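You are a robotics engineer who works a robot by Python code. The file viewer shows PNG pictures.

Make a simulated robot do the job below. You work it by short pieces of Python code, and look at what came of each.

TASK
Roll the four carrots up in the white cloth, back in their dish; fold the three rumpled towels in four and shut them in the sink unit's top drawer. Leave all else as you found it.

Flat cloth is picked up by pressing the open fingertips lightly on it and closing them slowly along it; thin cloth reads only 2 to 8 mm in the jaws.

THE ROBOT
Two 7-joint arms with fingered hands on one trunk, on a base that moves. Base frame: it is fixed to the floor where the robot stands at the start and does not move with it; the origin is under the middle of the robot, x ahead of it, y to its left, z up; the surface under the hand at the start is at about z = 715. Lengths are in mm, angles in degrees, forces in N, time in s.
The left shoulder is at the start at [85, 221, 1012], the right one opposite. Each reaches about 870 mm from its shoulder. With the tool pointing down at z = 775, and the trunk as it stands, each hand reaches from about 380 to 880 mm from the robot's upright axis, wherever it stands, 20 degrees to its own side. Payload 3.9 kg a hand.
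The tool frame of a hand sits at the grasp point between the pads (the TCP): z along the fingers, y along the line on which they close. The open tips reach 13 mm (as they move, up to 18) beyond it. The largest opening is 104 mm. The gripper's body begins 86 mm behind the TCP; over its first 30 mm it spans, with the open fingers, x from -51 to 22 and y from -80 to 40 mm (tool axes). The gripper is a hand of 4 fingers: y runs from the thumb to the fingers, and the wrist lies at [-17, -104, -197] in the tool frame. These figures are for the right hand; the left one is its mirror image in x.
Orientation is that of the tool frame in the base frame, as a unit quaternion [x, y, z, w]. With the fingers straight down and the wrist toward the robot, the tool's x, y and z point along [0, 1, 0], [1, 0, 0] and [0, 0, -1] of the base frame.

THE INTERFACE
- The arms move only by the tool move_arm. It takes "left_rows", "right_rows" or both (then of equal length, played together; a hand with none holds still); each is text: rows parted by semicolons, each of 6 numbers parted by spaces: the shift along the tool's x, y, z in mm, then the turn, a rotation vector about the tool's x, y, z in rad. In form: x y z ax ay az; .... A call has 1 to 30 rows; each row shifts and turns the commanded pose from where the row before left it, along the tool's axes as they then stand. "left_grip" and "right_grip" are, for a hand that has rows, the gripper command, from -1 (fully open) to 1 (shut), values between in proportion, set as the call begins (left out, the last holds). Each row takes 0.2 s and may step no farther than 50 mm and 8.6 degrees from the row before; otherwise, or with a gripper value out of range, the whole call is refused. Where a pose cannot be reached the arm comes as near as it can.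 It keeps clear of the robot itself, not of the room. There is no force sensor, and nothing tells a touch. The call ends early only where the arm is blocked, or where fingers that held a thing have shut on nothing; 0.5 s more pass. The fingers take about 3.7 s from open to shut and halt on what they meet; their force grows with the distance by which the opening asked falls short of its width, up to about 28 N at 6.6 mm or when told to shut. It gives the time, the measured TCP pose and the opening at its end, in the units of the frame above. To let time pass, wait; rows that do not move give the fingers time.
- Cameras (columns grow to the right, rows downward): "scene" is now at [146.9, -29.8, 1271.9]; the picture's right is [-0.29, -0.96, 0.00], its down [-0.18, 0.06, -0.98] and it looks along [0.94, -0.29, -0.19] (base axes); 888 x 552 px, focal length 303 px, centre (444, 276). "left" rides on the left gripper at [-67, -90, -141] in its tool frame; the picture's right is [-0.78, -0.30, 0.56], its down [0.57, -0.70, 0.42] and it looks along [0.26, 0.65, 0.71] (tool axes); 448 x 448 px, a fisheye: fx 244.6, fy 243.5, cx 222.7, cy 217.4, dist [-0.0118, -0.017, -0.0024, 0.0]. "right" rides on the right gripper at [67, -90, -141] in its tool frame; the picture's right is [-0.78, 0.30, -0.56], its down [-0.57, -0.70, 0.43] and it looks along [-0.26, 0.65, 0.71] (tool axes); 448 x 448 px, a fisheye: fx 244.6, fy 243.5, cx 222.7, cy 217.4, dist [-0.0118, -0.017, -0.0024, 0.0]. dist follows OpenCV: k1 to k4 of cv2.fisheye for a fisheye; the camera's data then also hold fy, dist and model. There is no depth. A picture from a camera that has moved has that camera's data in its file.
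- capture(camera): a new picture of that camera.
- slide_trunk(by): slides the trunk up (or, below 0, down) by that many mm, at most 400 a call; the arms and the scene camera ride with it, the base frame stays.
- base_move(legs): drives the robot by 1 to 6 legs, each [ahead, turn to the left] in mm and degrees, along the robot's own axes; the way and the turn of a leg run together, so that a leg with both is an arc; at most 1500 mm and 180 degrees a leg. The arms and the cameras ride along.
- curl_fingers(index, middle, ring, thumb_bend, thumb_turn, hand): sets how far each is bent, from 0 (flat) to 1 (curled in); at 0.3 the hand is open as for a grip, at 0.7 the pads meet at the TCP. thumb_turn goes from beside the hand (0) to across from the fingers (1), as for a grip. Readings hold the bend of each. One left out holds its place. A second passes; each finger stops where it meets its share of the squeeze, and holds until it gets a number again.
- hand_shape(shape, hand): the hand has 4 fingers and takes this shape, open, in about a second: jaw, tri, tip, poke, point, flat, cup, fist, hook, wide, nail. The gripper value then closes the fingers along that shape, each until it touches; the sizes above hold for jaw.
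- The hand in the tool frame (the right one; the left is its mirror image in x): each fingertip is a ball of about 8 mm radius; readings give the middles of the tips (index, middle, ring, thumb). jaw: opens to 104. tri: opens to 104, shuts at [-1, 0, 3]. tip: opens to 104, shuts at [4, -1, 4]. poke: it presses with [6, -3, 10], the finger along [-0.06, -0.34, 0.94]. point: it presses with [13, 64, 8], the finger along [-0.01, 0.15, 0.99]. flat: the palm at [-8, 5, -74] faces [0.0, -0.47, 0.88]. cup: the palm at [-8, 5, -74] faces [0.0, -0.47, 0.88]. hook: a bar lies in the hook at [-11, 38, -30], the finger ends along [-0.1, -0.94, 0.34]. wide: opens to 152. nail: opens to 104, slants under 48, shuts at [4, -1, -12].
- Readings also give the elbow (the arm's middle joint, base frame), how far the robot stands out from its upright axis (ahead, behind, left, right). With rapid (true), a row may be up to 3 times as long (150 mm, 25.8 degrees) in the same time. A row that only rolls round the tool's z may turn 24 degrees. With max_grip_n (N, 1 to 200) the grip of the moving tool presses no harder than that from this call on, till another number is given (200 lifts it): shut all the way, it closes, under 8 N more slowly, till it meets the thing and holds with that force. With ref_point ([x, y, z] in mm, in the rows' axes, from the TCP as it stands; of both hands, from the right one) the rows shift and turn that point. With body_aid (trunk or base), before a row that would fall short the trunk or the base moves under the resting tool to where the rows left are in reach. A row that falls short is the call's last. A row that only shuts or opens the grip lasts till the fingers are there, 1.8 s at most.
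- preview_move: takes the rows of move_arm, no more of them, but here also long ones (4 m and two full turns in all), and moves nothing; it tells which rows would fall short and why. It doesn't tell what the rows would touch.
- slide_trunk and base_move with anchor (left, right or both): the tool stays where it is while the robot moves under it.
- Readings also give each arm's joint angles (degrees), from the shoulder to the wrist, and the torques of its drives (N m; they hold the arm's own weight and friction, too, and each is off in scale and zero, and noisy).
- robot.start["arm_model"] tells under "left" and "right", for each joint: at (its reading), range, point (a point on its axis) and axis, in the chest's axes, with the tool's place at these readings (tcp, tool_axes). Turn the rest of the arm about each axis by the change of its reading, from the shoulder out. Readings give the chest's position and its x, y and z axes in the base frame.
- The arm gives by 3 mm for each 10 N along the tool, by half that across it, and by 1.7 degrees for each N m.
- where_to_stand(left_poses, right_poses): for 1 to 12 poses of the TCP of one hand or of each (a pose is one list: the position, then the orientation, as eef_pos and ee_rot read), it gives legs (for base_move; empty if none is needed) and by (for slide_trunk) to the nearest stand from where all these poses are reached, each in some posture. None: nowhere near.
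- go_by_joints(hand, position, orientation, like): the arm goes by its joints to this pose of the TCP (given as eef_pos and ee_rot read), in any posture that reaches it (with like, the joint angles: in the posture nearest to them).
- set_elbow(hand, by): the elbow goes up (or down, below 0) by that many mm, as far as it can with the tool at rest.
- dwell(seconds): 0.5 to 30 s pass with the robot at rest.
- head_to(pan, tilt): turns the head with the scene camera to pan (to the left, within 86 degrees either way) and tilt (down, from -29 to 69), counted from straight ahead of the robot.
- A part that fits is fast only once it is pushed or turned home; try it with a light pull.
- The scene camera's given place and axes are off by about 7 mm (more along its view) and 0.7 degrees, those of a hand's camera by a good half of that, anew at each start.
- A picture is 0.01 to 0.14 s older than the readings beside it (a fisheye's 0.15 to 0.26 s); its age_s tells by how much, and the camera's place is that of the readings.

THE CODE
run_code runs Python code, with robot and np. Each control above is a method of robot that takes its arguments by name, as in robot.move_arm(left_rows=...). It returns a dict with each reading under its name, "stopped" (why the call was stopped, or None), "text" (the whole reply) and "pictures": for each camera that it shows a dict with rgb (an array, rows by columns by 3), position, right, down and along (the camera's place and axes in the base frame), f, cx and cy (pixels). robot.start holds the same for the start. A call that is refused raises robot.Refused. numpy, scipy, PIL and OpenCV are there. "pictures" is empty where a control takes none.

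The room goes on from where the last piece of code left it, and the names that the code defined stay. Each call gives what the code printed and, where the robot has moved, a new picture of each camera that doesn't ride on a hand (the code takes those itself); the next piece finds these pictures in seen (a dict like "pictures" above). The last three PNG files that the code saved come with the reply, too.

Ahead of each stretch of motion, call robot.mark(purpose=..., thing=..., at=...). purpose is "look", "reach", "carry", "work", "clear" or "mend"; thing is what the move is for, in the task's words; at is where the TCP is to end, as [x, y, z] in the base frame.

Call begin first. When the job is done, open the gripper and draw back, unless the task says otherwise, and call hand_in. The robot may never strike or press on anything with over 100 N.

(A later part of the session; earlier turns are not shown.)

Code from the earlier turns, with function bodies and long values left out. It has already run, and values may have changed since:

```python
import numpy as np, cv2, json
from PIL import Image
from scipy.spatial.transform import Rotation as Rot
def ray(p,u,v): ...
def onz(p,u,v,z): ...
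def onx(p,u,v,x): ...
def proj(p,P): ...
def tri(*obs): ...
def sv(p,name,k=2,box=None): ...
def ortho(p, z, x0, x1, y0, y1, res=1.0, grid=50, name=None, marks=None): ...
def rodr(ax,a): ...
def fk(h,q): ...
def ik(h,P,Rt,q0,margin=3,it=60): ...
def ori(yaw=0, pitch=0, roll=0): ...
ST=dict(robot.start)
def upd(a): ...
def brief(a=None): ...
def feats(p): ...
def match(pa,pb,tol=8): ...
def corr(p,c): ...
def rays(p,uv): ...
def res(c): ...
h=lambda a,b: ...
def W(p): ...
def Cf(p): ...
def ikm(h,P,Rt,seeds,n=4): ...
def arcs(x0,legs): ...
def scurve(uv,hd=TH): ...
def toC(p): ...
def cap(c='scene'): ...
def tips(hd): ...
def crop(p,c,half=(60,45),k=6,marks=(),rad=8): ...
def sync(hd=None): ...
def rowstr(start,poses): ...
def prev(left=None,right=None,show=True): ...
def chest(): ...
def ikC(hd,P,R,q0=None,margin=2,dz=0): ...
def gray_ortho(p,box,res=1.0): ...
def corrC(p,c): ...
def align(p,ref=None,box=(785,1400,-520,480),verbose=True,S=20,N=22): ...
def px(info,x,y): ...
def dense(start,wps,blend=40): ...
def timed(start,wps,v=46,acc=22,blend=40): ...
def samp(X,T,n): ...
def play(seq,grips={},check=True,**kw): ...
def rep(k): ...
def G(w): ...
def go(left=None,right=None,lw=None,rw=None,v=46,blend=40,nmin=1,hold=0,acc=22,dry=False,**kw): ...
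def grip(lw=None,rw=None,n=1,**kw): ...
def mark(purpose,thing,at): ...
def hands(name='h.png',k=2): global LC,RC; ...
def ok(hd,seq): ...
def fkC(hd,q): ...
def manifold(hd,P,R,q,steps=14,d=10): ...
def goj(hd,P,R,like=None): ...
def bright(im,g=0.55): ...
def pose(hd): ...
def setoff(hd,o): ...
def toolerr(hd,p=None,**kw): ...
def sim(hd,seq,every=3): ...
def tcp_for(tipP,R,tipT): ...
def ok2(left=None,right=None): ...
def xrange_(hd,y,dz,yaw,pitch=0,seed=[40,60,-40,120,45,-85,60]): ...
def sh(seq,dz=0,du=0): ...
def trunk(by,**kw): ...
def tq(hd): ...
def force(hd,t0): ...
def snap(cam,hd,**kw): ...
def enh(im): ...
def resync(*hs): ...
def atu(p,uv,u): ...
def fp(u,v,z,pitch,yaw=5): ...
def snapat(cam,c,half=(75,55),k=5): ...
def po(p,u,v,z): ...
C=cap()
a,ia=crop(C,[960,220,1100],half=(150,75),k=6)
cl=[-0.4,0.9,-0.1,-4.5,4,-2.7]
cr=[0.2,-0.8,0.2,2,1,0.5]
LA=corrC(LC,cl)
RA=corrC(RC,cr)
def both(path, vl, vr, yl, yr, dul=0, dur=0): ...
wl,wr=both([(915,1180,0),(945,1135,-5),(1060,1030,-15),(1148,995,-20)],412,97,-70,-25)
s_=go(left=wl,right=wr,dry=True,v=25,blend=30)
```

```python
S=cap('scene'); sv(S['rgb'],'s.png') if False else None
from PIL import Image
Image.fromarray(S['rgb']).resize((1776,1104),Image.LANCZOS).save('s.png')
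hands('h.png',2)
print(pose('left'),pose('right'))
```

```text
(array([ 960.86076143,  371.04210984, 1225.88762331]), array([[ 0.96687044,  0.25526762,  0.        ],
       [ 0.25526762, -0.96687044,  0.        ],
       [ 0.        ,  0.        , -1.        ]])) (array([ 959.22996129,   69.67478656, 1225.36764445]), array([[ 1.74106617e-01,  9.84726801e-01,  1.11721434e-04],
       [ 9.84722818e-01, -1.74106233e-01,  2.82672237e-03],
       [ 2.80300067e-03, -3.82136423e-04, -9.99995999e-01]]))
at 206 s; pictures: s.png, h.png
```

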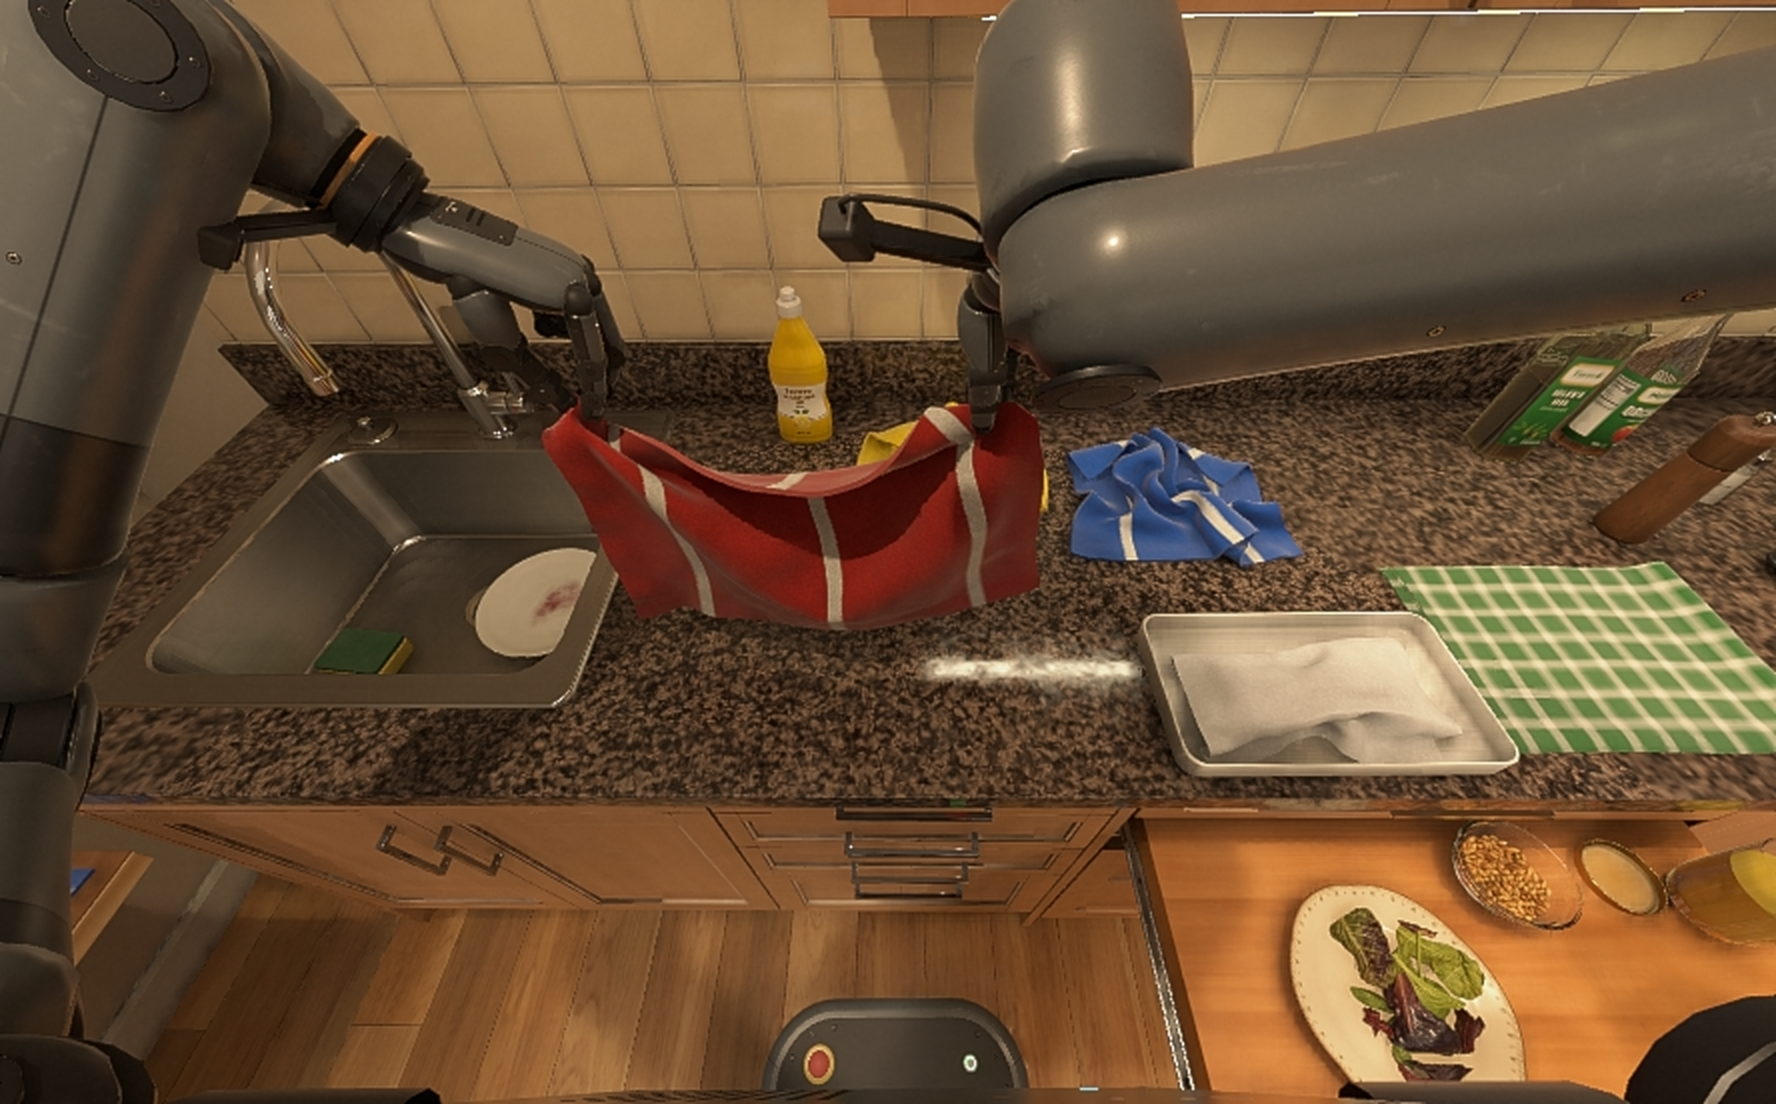

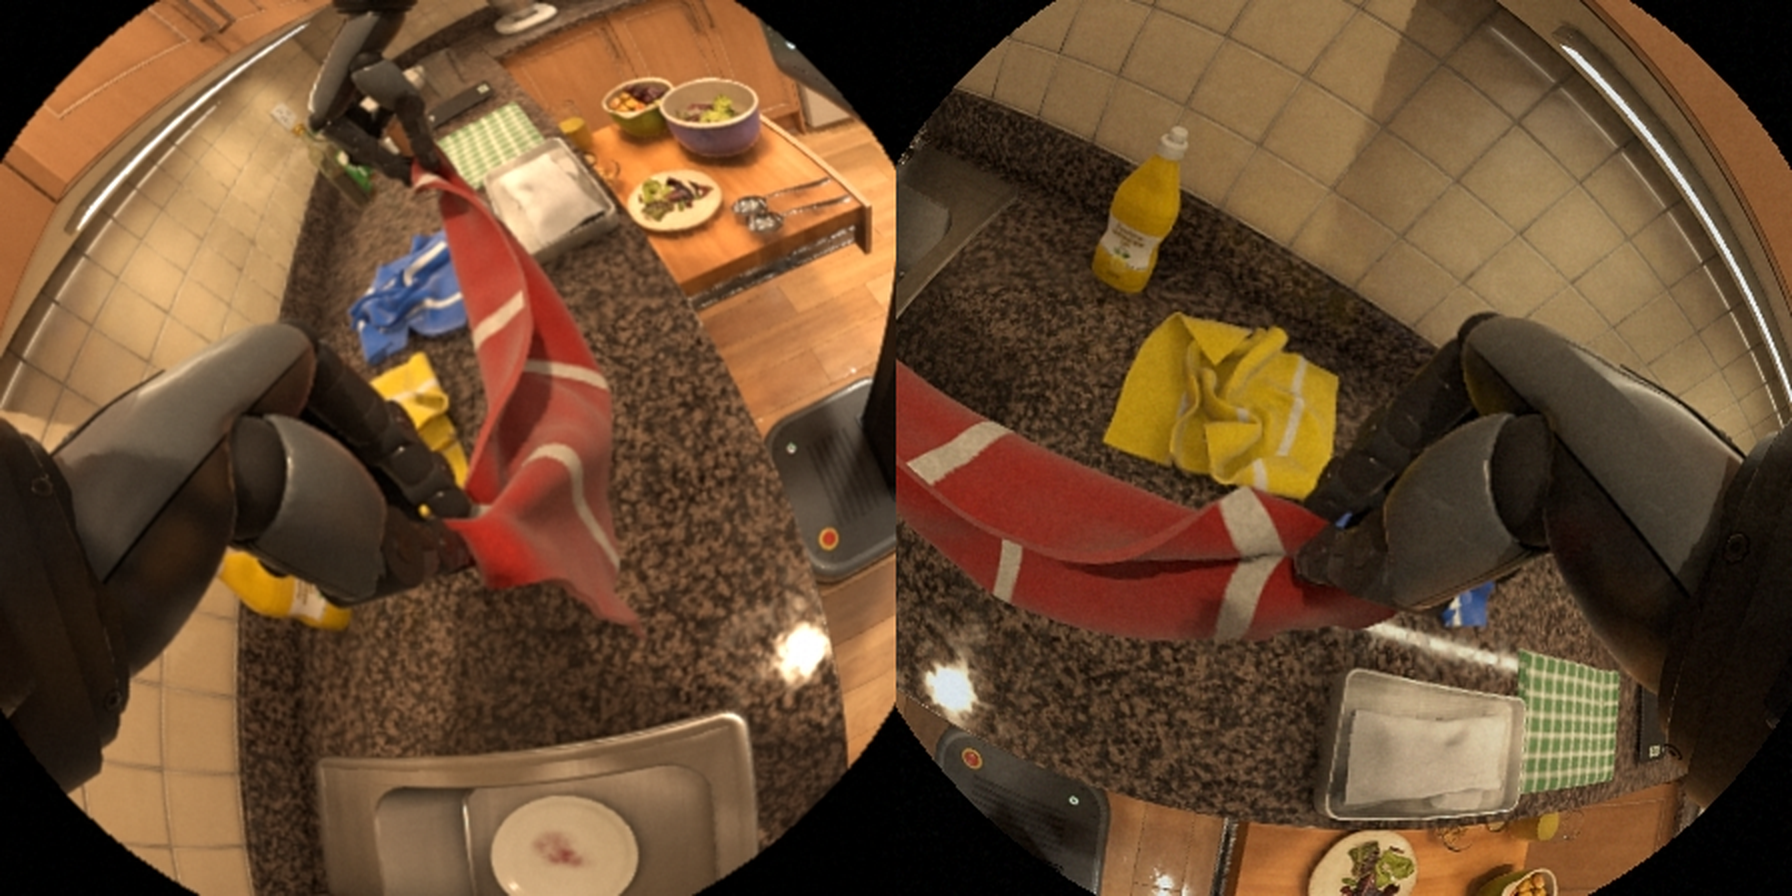

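```python
def both2(path):
    # rows: (uL,vL,zL,yawL, uR,vR,zR,yawR, pitch[,speed])
    L=[];R_=[]
    for r_ in path:
        sp=r_[9] if len(r_)>9 else 1
        Rp=Rot.from_euler('y',-r_[8],degrees=True).as_matrix()
        L.append((list(r_[0:3]),Rp@ori(r_[3]),sp)); R_.append((list(r_[4:7]),Rp@ori(r_[7]),sp))
    return L,R_
for yl,pp,ue in [(-70,0,1135),(-55,-5,1135),(-45,-10,1135),(-45,-10,1145),(-60,0,1140)]:
    wl,wr=both2([(915,405,1180,-70,915,92,1180,-15,0),(940,420,1135,-68,940,105,1135,-20,0),(1055,425,1030,(yl-70)/2,1055,110,1030,-25,pp*.7),(ue,425,995,yl,ue,110,995,-25,pp)])
    print(yl,pp,ue); seq=go(wl,wr,dry=True)
print(ST.keys())
print({k:v for k,v in ST.items() if 'stand' in k or 'out' in k})
```

```text
-70 0 1135
18 rows: ['every row is in reach', 'left fingertips at the last pose, as now bent (base frame): [[1172.0, 301.0, 993.0], [1189.0, 309.0, 995.0], [1205.0, 322.0, 1062.0], [1176.0, 318.0, 995.0]]']
-55 -5 1135
18 rows: ['every row is in reach', 'left fingertips at the last pose, as now bent (base frame): [[1174.0, 300.0, 994.0], [1188.0, 312.0, 995.0], [1206.0, 328.0, 1060.0], [1173.0, 318.0, 996.0]]']
-45 -10 1135
18 rows: ['every row is in reach', 'left fingertips at the last pose, as now bent (base frame): [[1175.0, 300.0, 993.0], [1187.0, 314.0, 994.0], [1208.0, 331.0, 1058.0], [1172.0, 317.0, 996.0]]']
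-45 -10 1145
18 rows: ['every row is in reach', 'left fingertips at the last pose, as now bent (base frame): [[1185.0, 299.0, 993.0], [1197.0, 313.0, 993.0], [1218.0, 330.0, 1058.0], [1182.0, 316.0, 996.0]]']
-60 0 1140
18 rows: ['every row is in reach', 'left fingertips at the last pose, as now bent (base frame): [[1179.0, 300.0, 993.0], [1194.0, 311.0, 995.0], [1208.0, 326.0, 1062.0], [1179.0, 318.0, 995.0]]']
dict_keys(['stopped', 'text', 't', 'left_eef_pos', 'left_ee_rot', 'left_grip_width', 'left_shape', 'left_bend', 'left_fingertips', 'left_joint angles', 'left_joint torques', 'left_elbow', 'right_eef_pos', 'right_ee_rot', 'right_grip_width', 'right_shape', 'right_bend', 'right_fingertips', 'right_joint angles', 'right_joint torques', 'right_elbow', 'trunk travel left (down, up)', 'robot x, y, heading', 'stands out', 'chest position', 'chest axes', 'head pan, tilt', 'pictures', 'arm_model', "left joints allow a turn about the tool's z of", "right joints allow a turn about the tool's z of", 'stopped in row 5 (right hand)', 'right hand out of reach, approached as far as the arm can'])
{'stands out': [570.0, 240.0, 530.0, 470.0], "left joints allow a turn about the tool's z of": [140.0, -220.0], "right joints allow a turn about the tool's z of": [120.0, -250.0], 'right hand out of reach, approached as far as the arm can': 'row 1'}
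at 206 s; pictures: scene
```

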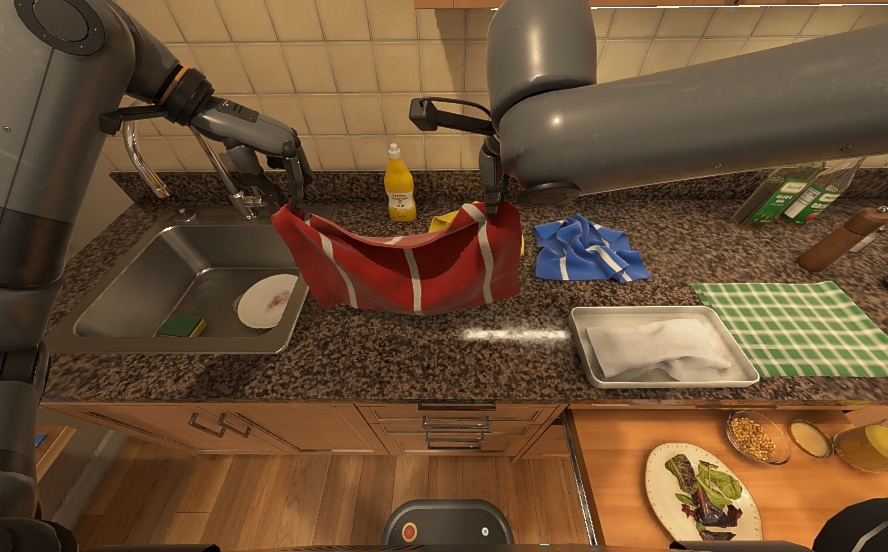

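```python
mark('work','red towel',[1135,420,995])
wl,wr=both2([(912,402,1180,-70,912,92,1180,-15,0),(935,418,1135,-68,935,104,1135,-20,0),(1055,420,1030,-65,1055,105,1030,-25,-4),(1135,420,995,-60,1135,105,995,-25,-5)])
go(wl,wr,v=36,acc=16)
brief()
S=cap('scene'); hands('h.png',2)
ortho(S,910,780,1400,-200,560,res=0.7,grid=50,name='o.png');
```

```text
left at [1135.7  420.6  994.5] err [ 0.7  0.6 -0.5] [ 0.   0.2 -0.1] w 0.0 q [52, 38, -24, 56, 78, -80, -50] t 211.2
right at [1134.7  104.4  995.2] err [-0.3 -0.6  0.2] [-0.  -0.2 -0.1] w 0.0 q [92, 32, -105, 82, 66, -66, 105] t 211.2
t 211.2 stopped None base [467.7, 92.1, -4.9] chest [466.3, 93.0, 1293.8]
  left [1176.9, 304.6, 997.7] w 0.0 q [52.2, 38.3, -23.6, 56.1, 78.4, -80.5, -49.5] elb [814.1, 416.8, 1189.2]
  right [1135.3, -6.5, 993.7] w 0.0 q [92.3, 32.0, -105.4, 81.9, 66.1, -66.2, 105.2] elb [820.0, -198.0, 1331.1]
at 211 s; pictures: scene, h.png, o.png
```

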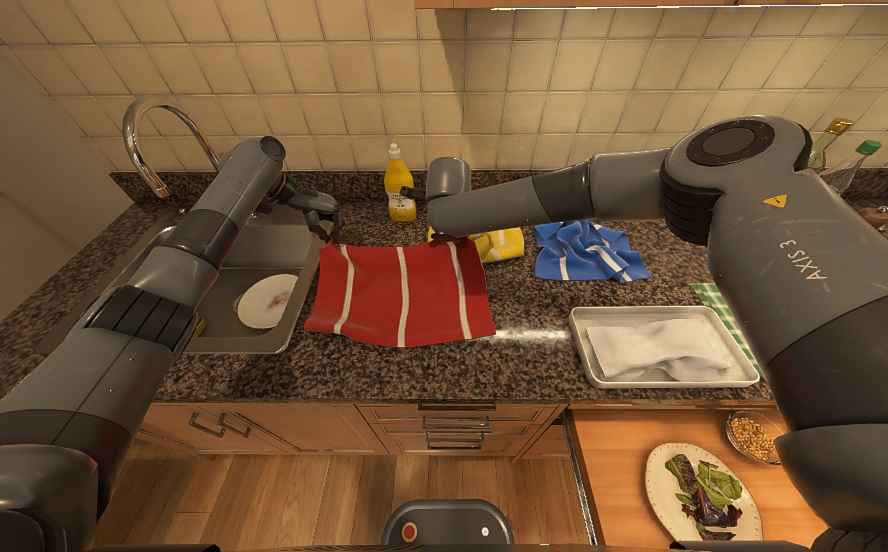

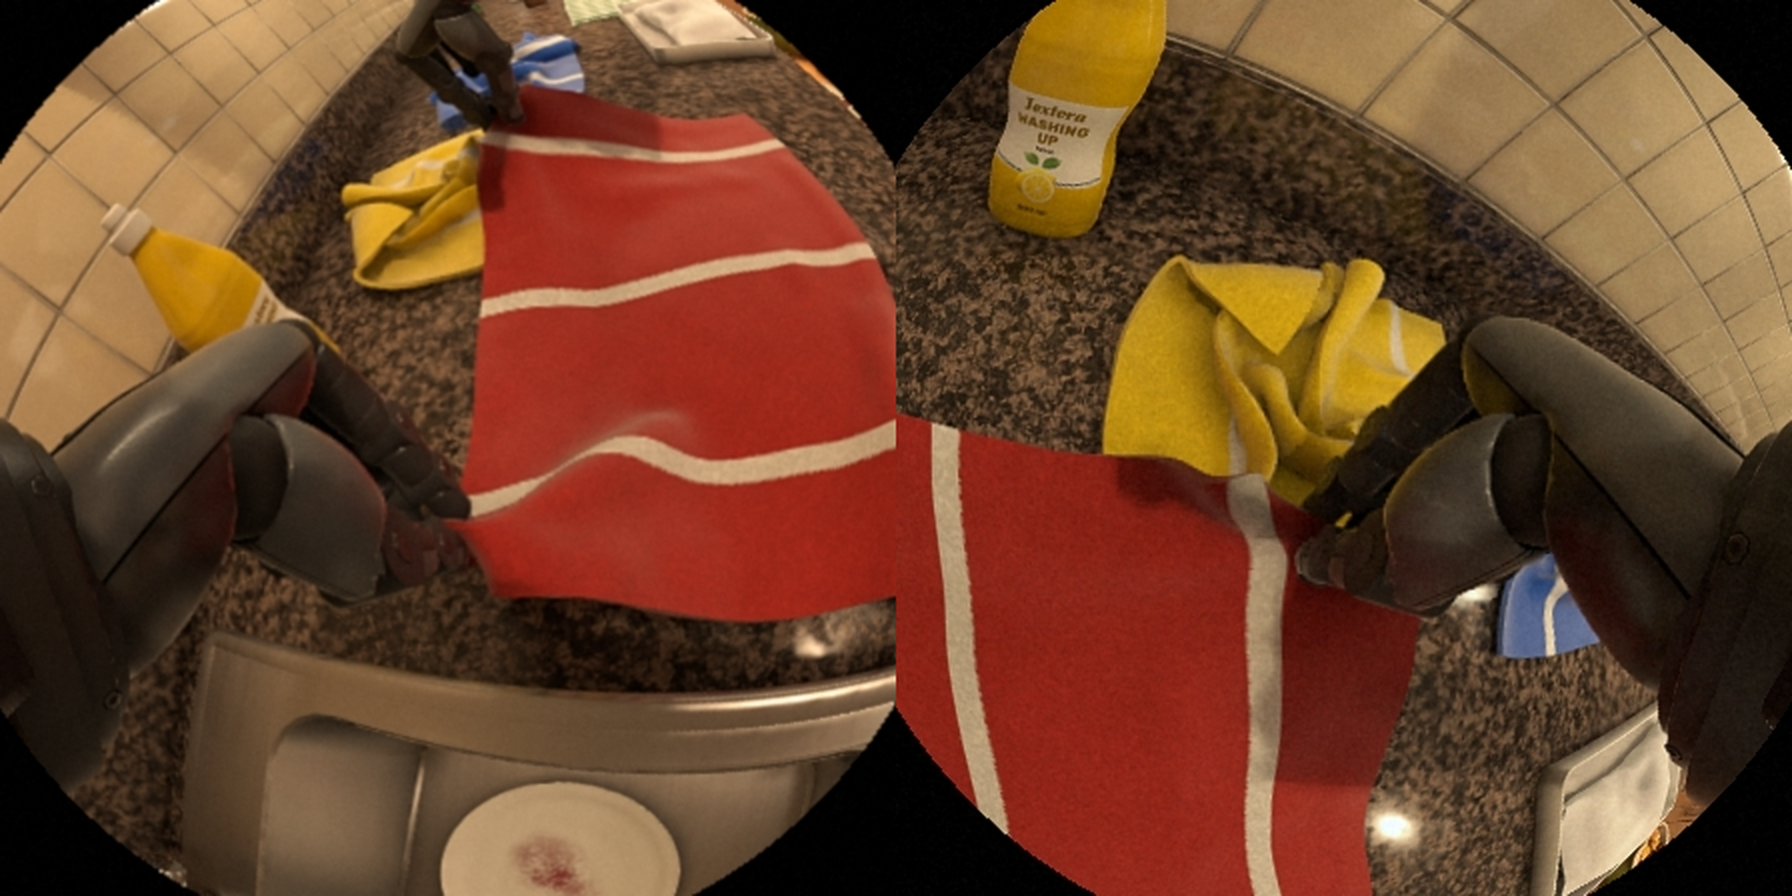

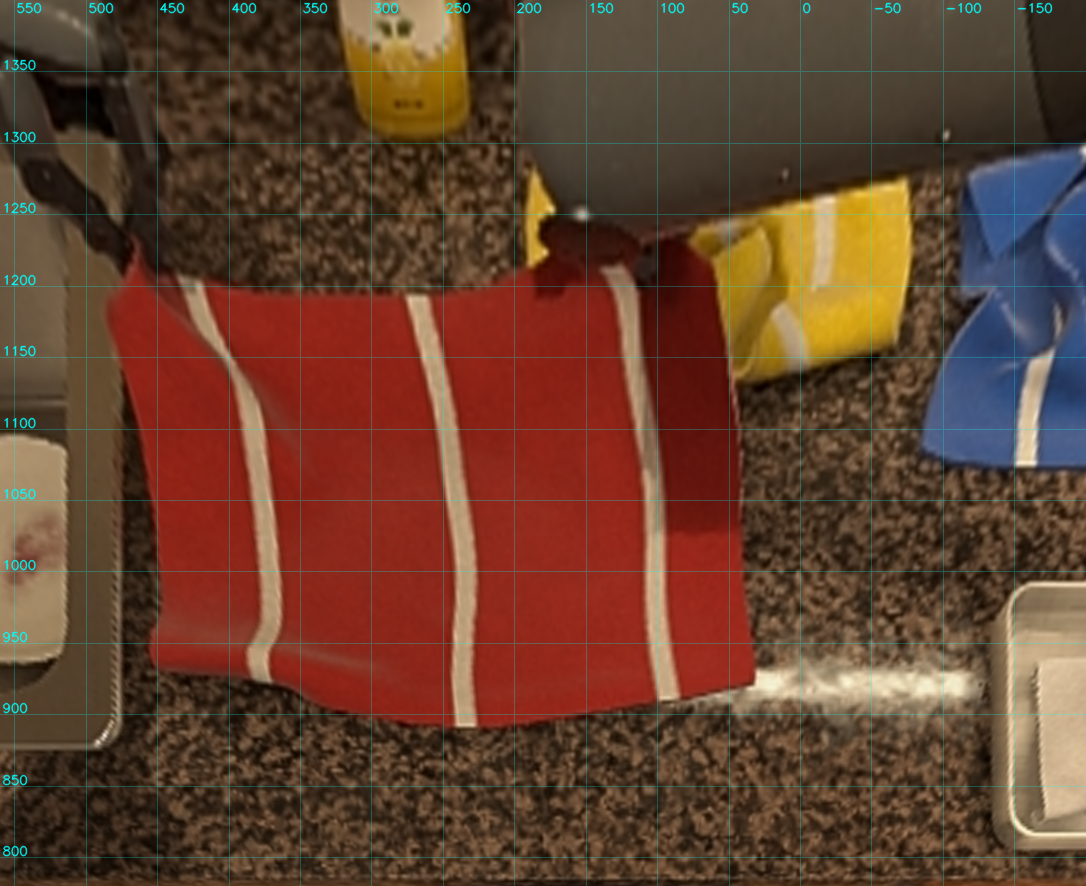

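```python
im,info=crop(S,[940,250,912],half=(115,62),k=7); Image.fromarray(enh(im)).save('a.png')
im2=ortho(LC,912,850,1200,-20,500,res=0.5,grid=50); Image.fromarray(im2).save('b.png')
```

```text
at 211 s; pictures: a.png, b.png
```

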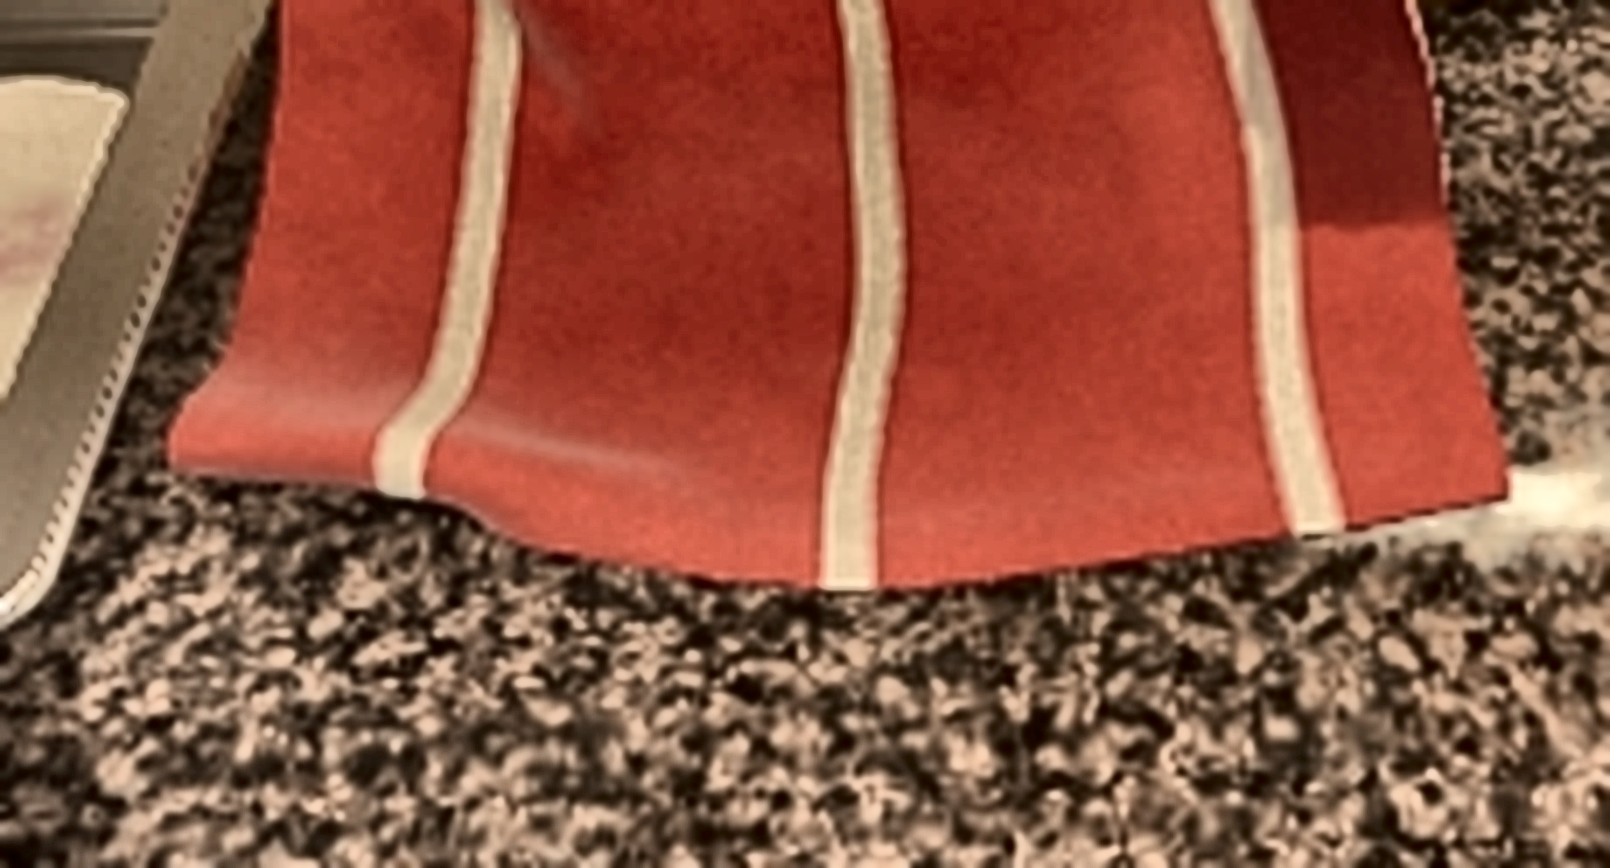

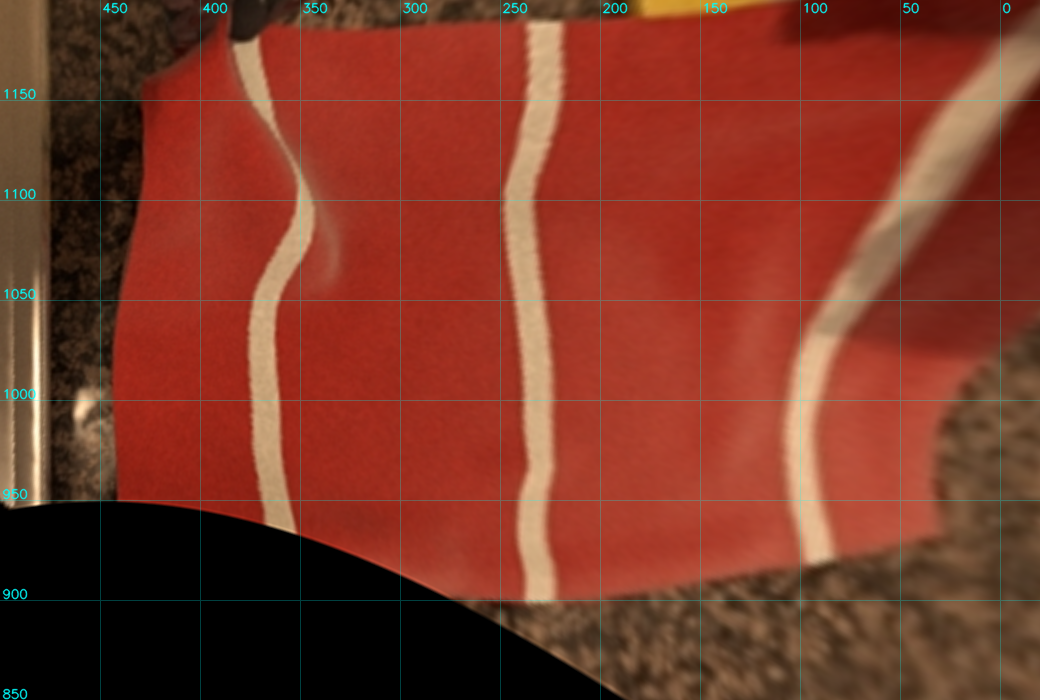

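```python
for yl in (-55,-45,-35):
    wl,wr=both2([(1176,416,1018,yl,1143,105,995,-25,0)])
    print(yl, ok2(wl,wr))
```

```text
Traceback (most recent call last):
  File "code90", line 3, in <module>
    print(yl, ok2(wl,wr))
              ~~~^^^^^^^
  File "code37", line 3, in ok2
    t=prev(left,right,show=False); return 'OK' if 'every row is in reach' in t else [l[:170] for l in t.split('\n') if 'short' in l]
  File "code14", line 15, in prev
    if left: kw['left_rows']=rowstr(CMD['left'],left)
                             ~~~~~~^^^^^^^^^^^^^^^^^^
  File "code14", line 9, in rowstr
    for P2,R2 in poses:
        ^^^^^
ValueError: too many values to unpack (expected 2)
at 211 s; pictures: none, as the robot has not moved
```

```python
def okw(wl=None,wr=None): return ok2([(np.array(w[0],float),w[1]) for w in wl] if wl else None,[(np.array(w[0],float),w[1]) for w in wr] if wr else None)
for yl in (-58,-50,-42,-35):
    wl,wr=both2([(1176,416,1018,yl,1143,105,995,-25,0)])
    o=okw(wl,wr); print(yl,o)
    if o=='OK': break
if o=='OK':
    go(wl,wr,v=14,acc=8)
    S=cap('scene'); hands('h.png',2)
    ortho(S,910,780,1300,-100,560,res=0.6,grid=50,name='o.png');
```

```text
-58 OK
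left at [1176.9  415.9 1017.6] err [ 0.9 -0.1 -0.4] [-0.1 -0.1 -0.3] w 0.0 q [59, 36, -24, 47, 77, -76, -53] t 213.3
right at [1143.6  104.4  995.1] err [ 0.6 -0.6  0.1] [-0.1 -0.1  0.1] w 0.0 q [92, 32, -107, 83, 60, -65, 110] t 213.3
at 214 s; pictures: scene, h.png, o.png
```

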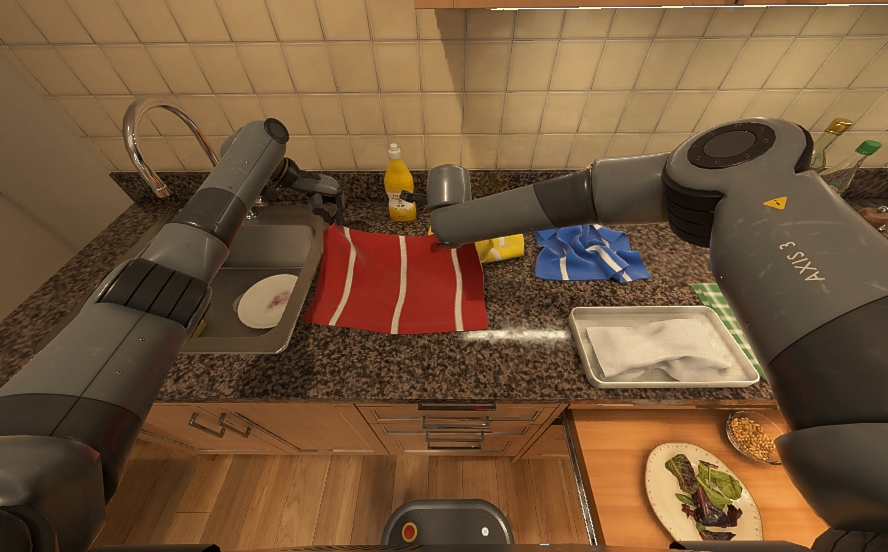

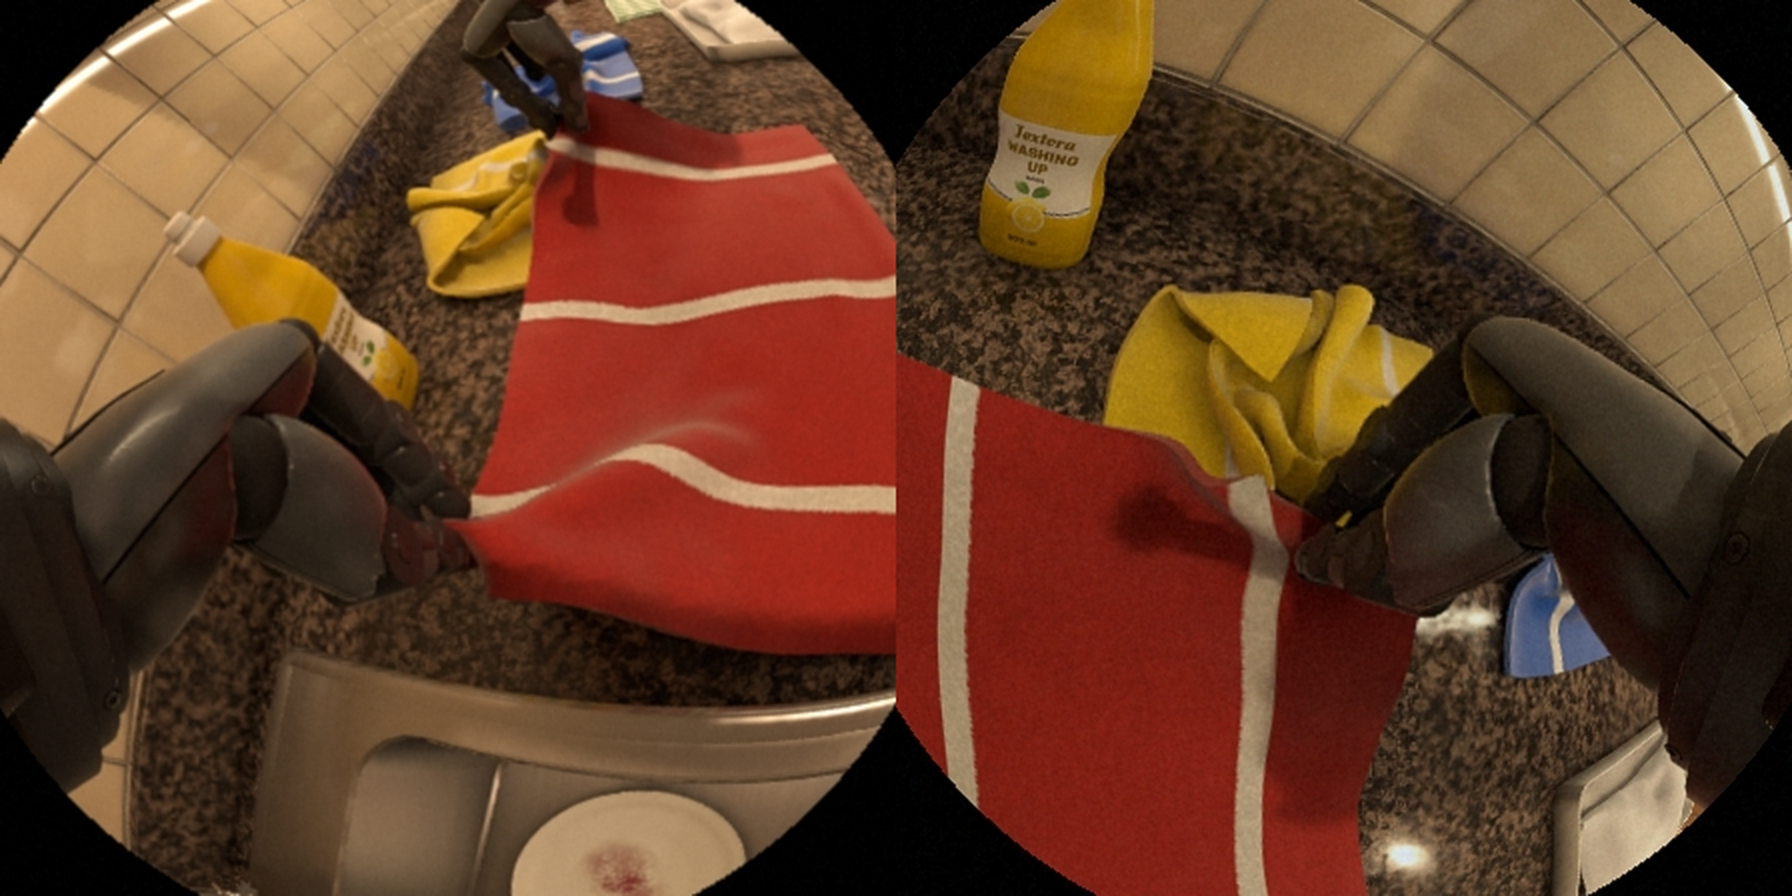

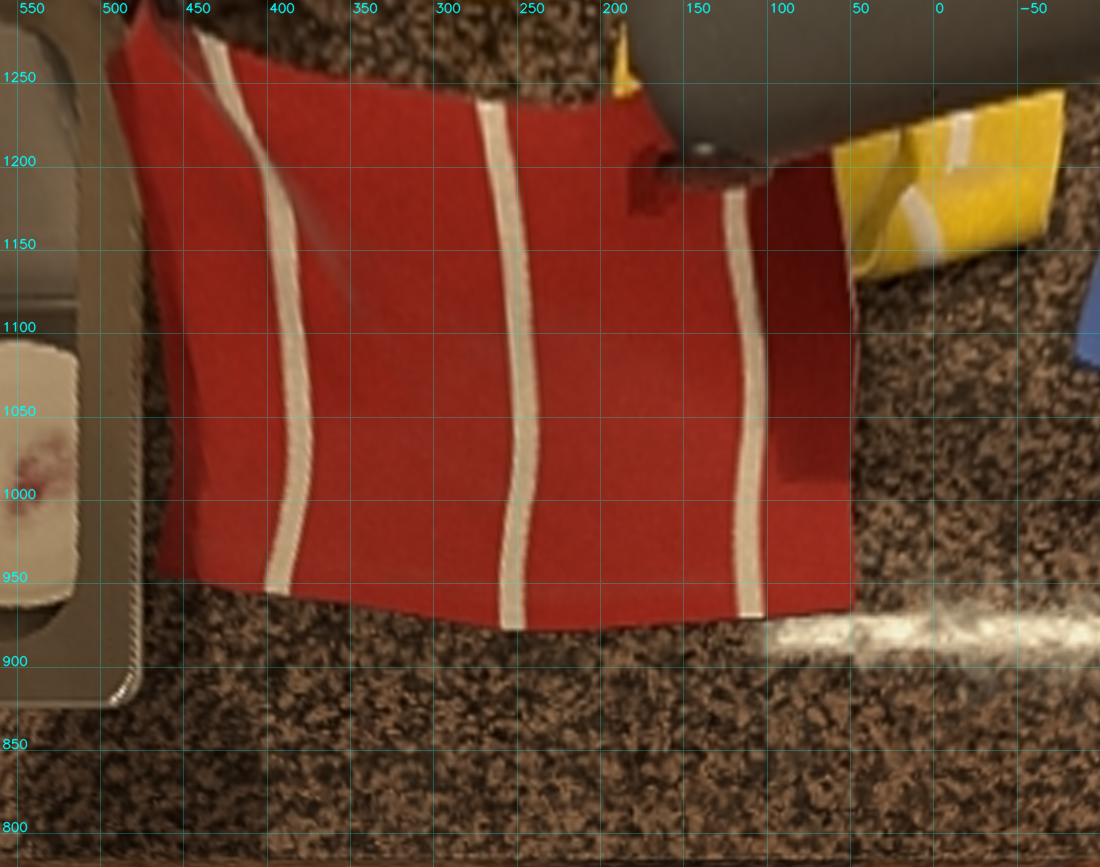

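```python
print('mid top',tri(po(S,1238,266,910),(LC,*h(525,311)),(RC,*h(69,380))))
print('left stripe top',tri(po(S,1280,433,910),(LC,*h(474,505))))
print('left corner',tri(po(S,1263,497,910),(LC,*h(490,595))))
print('right stripe top',tri((LC,*h(553,145)),(RC,*h(350,478))))
print('right free corner',tri(po(S,936,46,910),(LC,*h(803,126))))
print(tips('left').round(),tips('right').round())
a=Image.fromarray(bright(LC['rgb'],0.8)).crop((220,0,340,100)).resize((960,800),Image.LANCZOS)
b=Image.fromarray(bright(RC['rgb'],0.8)).crop((140,210,280,327)).resize((960,800),Image.LANCZOS)
Image.fromarray(np.hstack([np.array(a),np.array(b)])).save('a.png')
```

```text
mid top (array([1191.8,  255.1,  952.8]), [1.9, 6.6, 5.5])
left stripe top (array([1191.6,  393. ,  987.3]), [2.8, 2.8])
left corner (array([1164.1,  437.5, 1002.7]), [7.1, 7.1])
right stripe top (array([1155.4,  141.4,  997.8]), [4.1, 4.1])
right free corner (array([940.2,  44.1, 906.5]), [2.2, 2.2])
[[1175.  406. 1013.]
 [1187.  420. 1015.]
 [1200.  436. 1081.]
 [1173.  424. 1014.]] [[1153.  108.  990.]
 [1143.   93.  991.]
 [1126.   79. 1059.]
 [1133.  110.  991.]]
at 214 s; pictures: a.png
```

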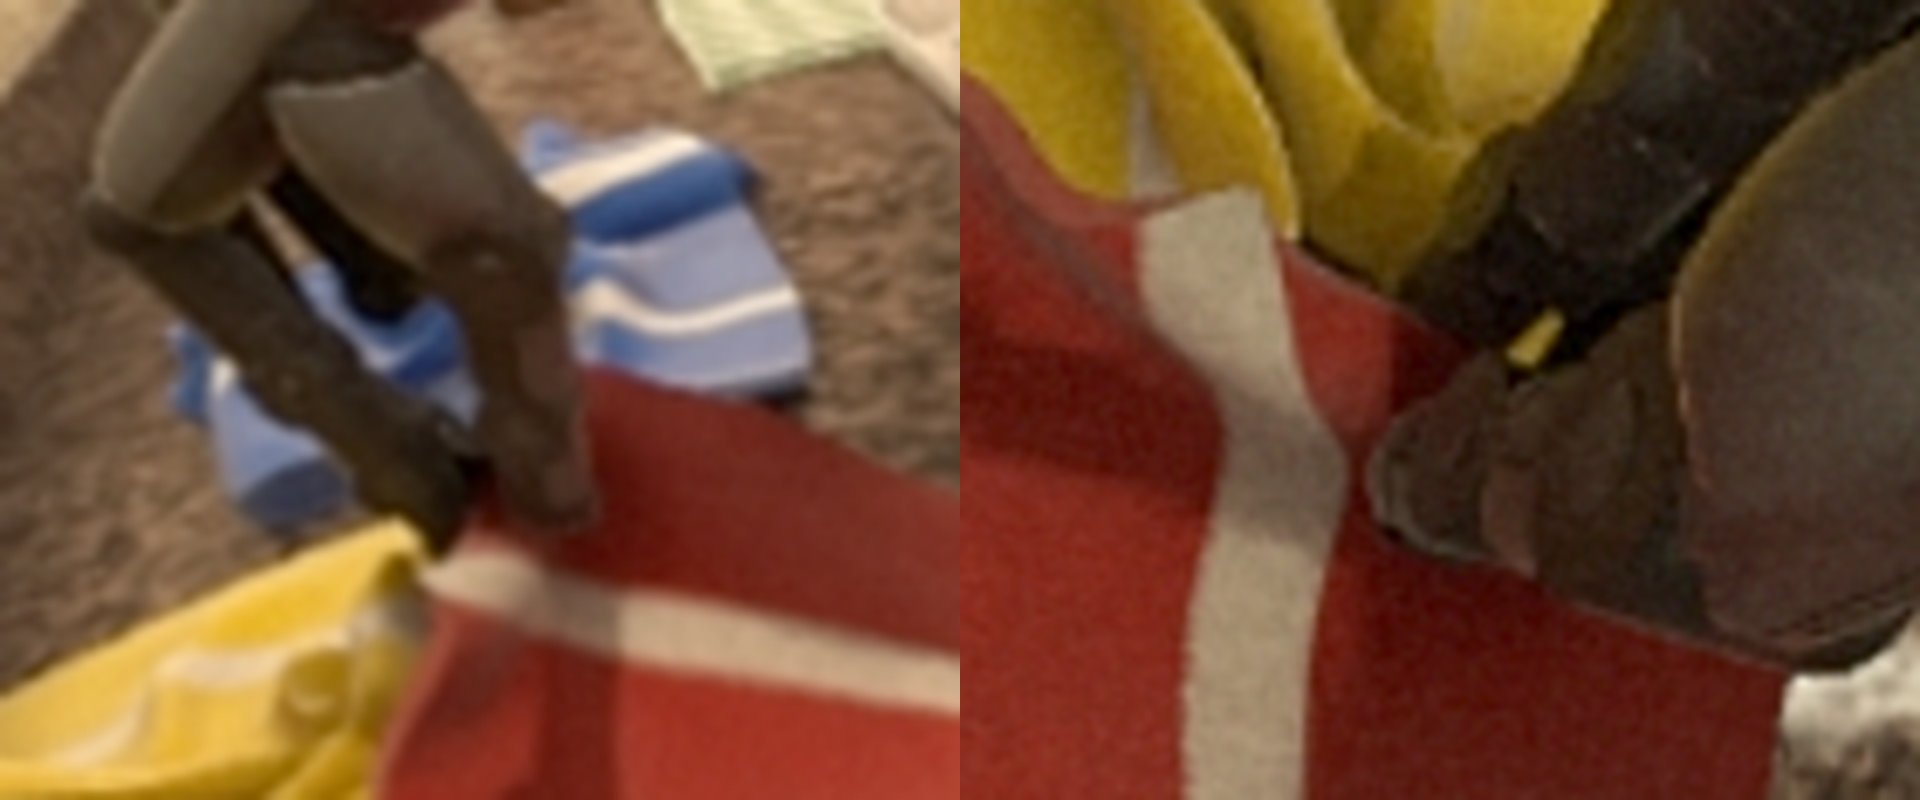

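```python
mark('work','red towel',[957,414,932])
wl,wr=both2([(1085,415,1026,-65,1068,97,1003,-20,5),(1005,414,995,-72,1000,93,982,-12,20),(957,414,955,-75,960,92,952,-8,28,0.6),(955,414,933,-75,960,92,932,-8,28,0.4)])
seq=go(wl,wr,v=30,acc=14,blend=30,dry=True)
sim('left',seq['left']); sim('right',seq['right'])
```

```text
13 rows: ['every row is in reach', 'left fingertips at the last pose, as now bent (base frame): [[994.0, 308.0, 930.0], [1008.0, 316.0, 939.0], [993.0, 329.0, 1006.0], [998.0, 325.0, 933.0]]']
left [1167.  416. 1019.] [ 55  37 -23  54  77 -77 -51] 0.0 elb [ 780.  486. 1200.]
left [1086.  415. 1024.] [ 35  47 -16  87  79 -77 -46] 0.0 elb [ 701.  550. 1153.]
left [1012.  414.  997.] [ 11  52  -8 111  77 -66 -54] 0.0 elb [ 599.  583. 1121.]
left [970. 414. 965.] [ -3  51  -5 120  74 -57 -62] 0.0 elb [ 535.  584. 1108.]
left [955. 414. 933.] [ -8  49  -6 120  72 -53 -68] 0.1 elb [ 513.  578. 1101.]
right [1135.  104.  996.] [  92   34 -107   86   59  -65  112] 0.2 elb [ 834. -127. 1332.]
right [1065.   97. 1001.] [  94   43 -111  109   44  -69  125] 0.0 elb [ 821. -172. 1352.]
right [1010.   94.  985.] [  91   45 -119  121   20  -78  138] 0.0 elb [ 817. -187. 1337.]
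right [972.  92. 961.] [  87   42 -126  123    6  -87  145] 0.0 elb [ 821. -179. 1309.]
right [960.  92. 932.] [  83   38 -129  119    1  -90  148] 0.1 elb [ 824. -168. 1284.]
at 214 s; pictures: scene
```

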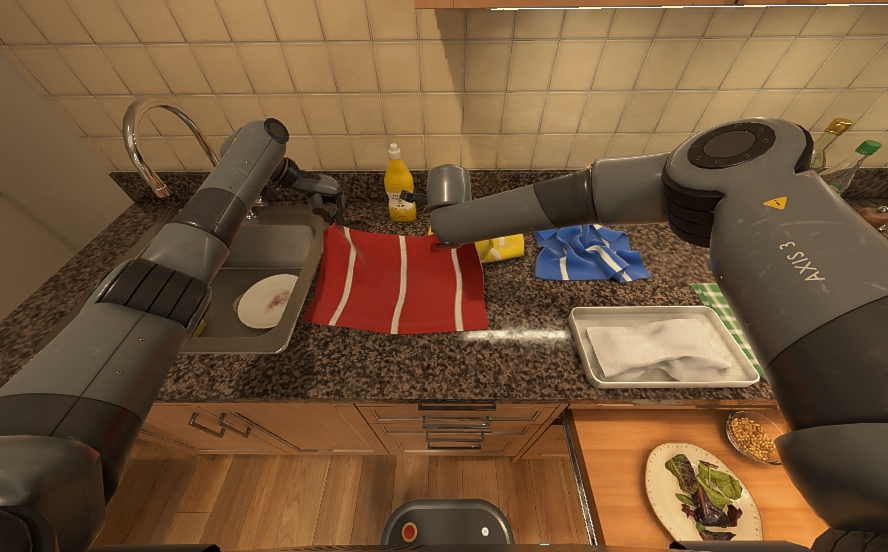

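```python
wl,wr=both2([(1085,415,1026,-65,1068,97,1003,-20,5),(1005,414,995,-72,1000,93,982,-12,19),(957,414,958,-75,960,92,955,-8,25,0.6),(955,414,942,-75,960,92,941,-8,25,0.4)])
go(wl,wr,v=28,acc=14,blend=30)
S=cap('scene'); hands('h.png',2)
ortho(S,912,780,1300,-100,560,res=0.6,grid=50,name='o.png');
```

```text
left at [955.8 414.3 942.4] err [0.8 0.3 0.4] [-0.2  0.1 -0.1] w 0.0 q [-6, 51, -6, 119, 74, -56, -65] t 216.5
right at [960.3  92.1 941.4] err [0.3 0.1 0.4] [ 0.4 -0.1  0. ] w 0.0 q [78, 43, -122, 121, 0, -88, 141] t 216.5
at 217 s; pictures: scene, h.png, o.png
```

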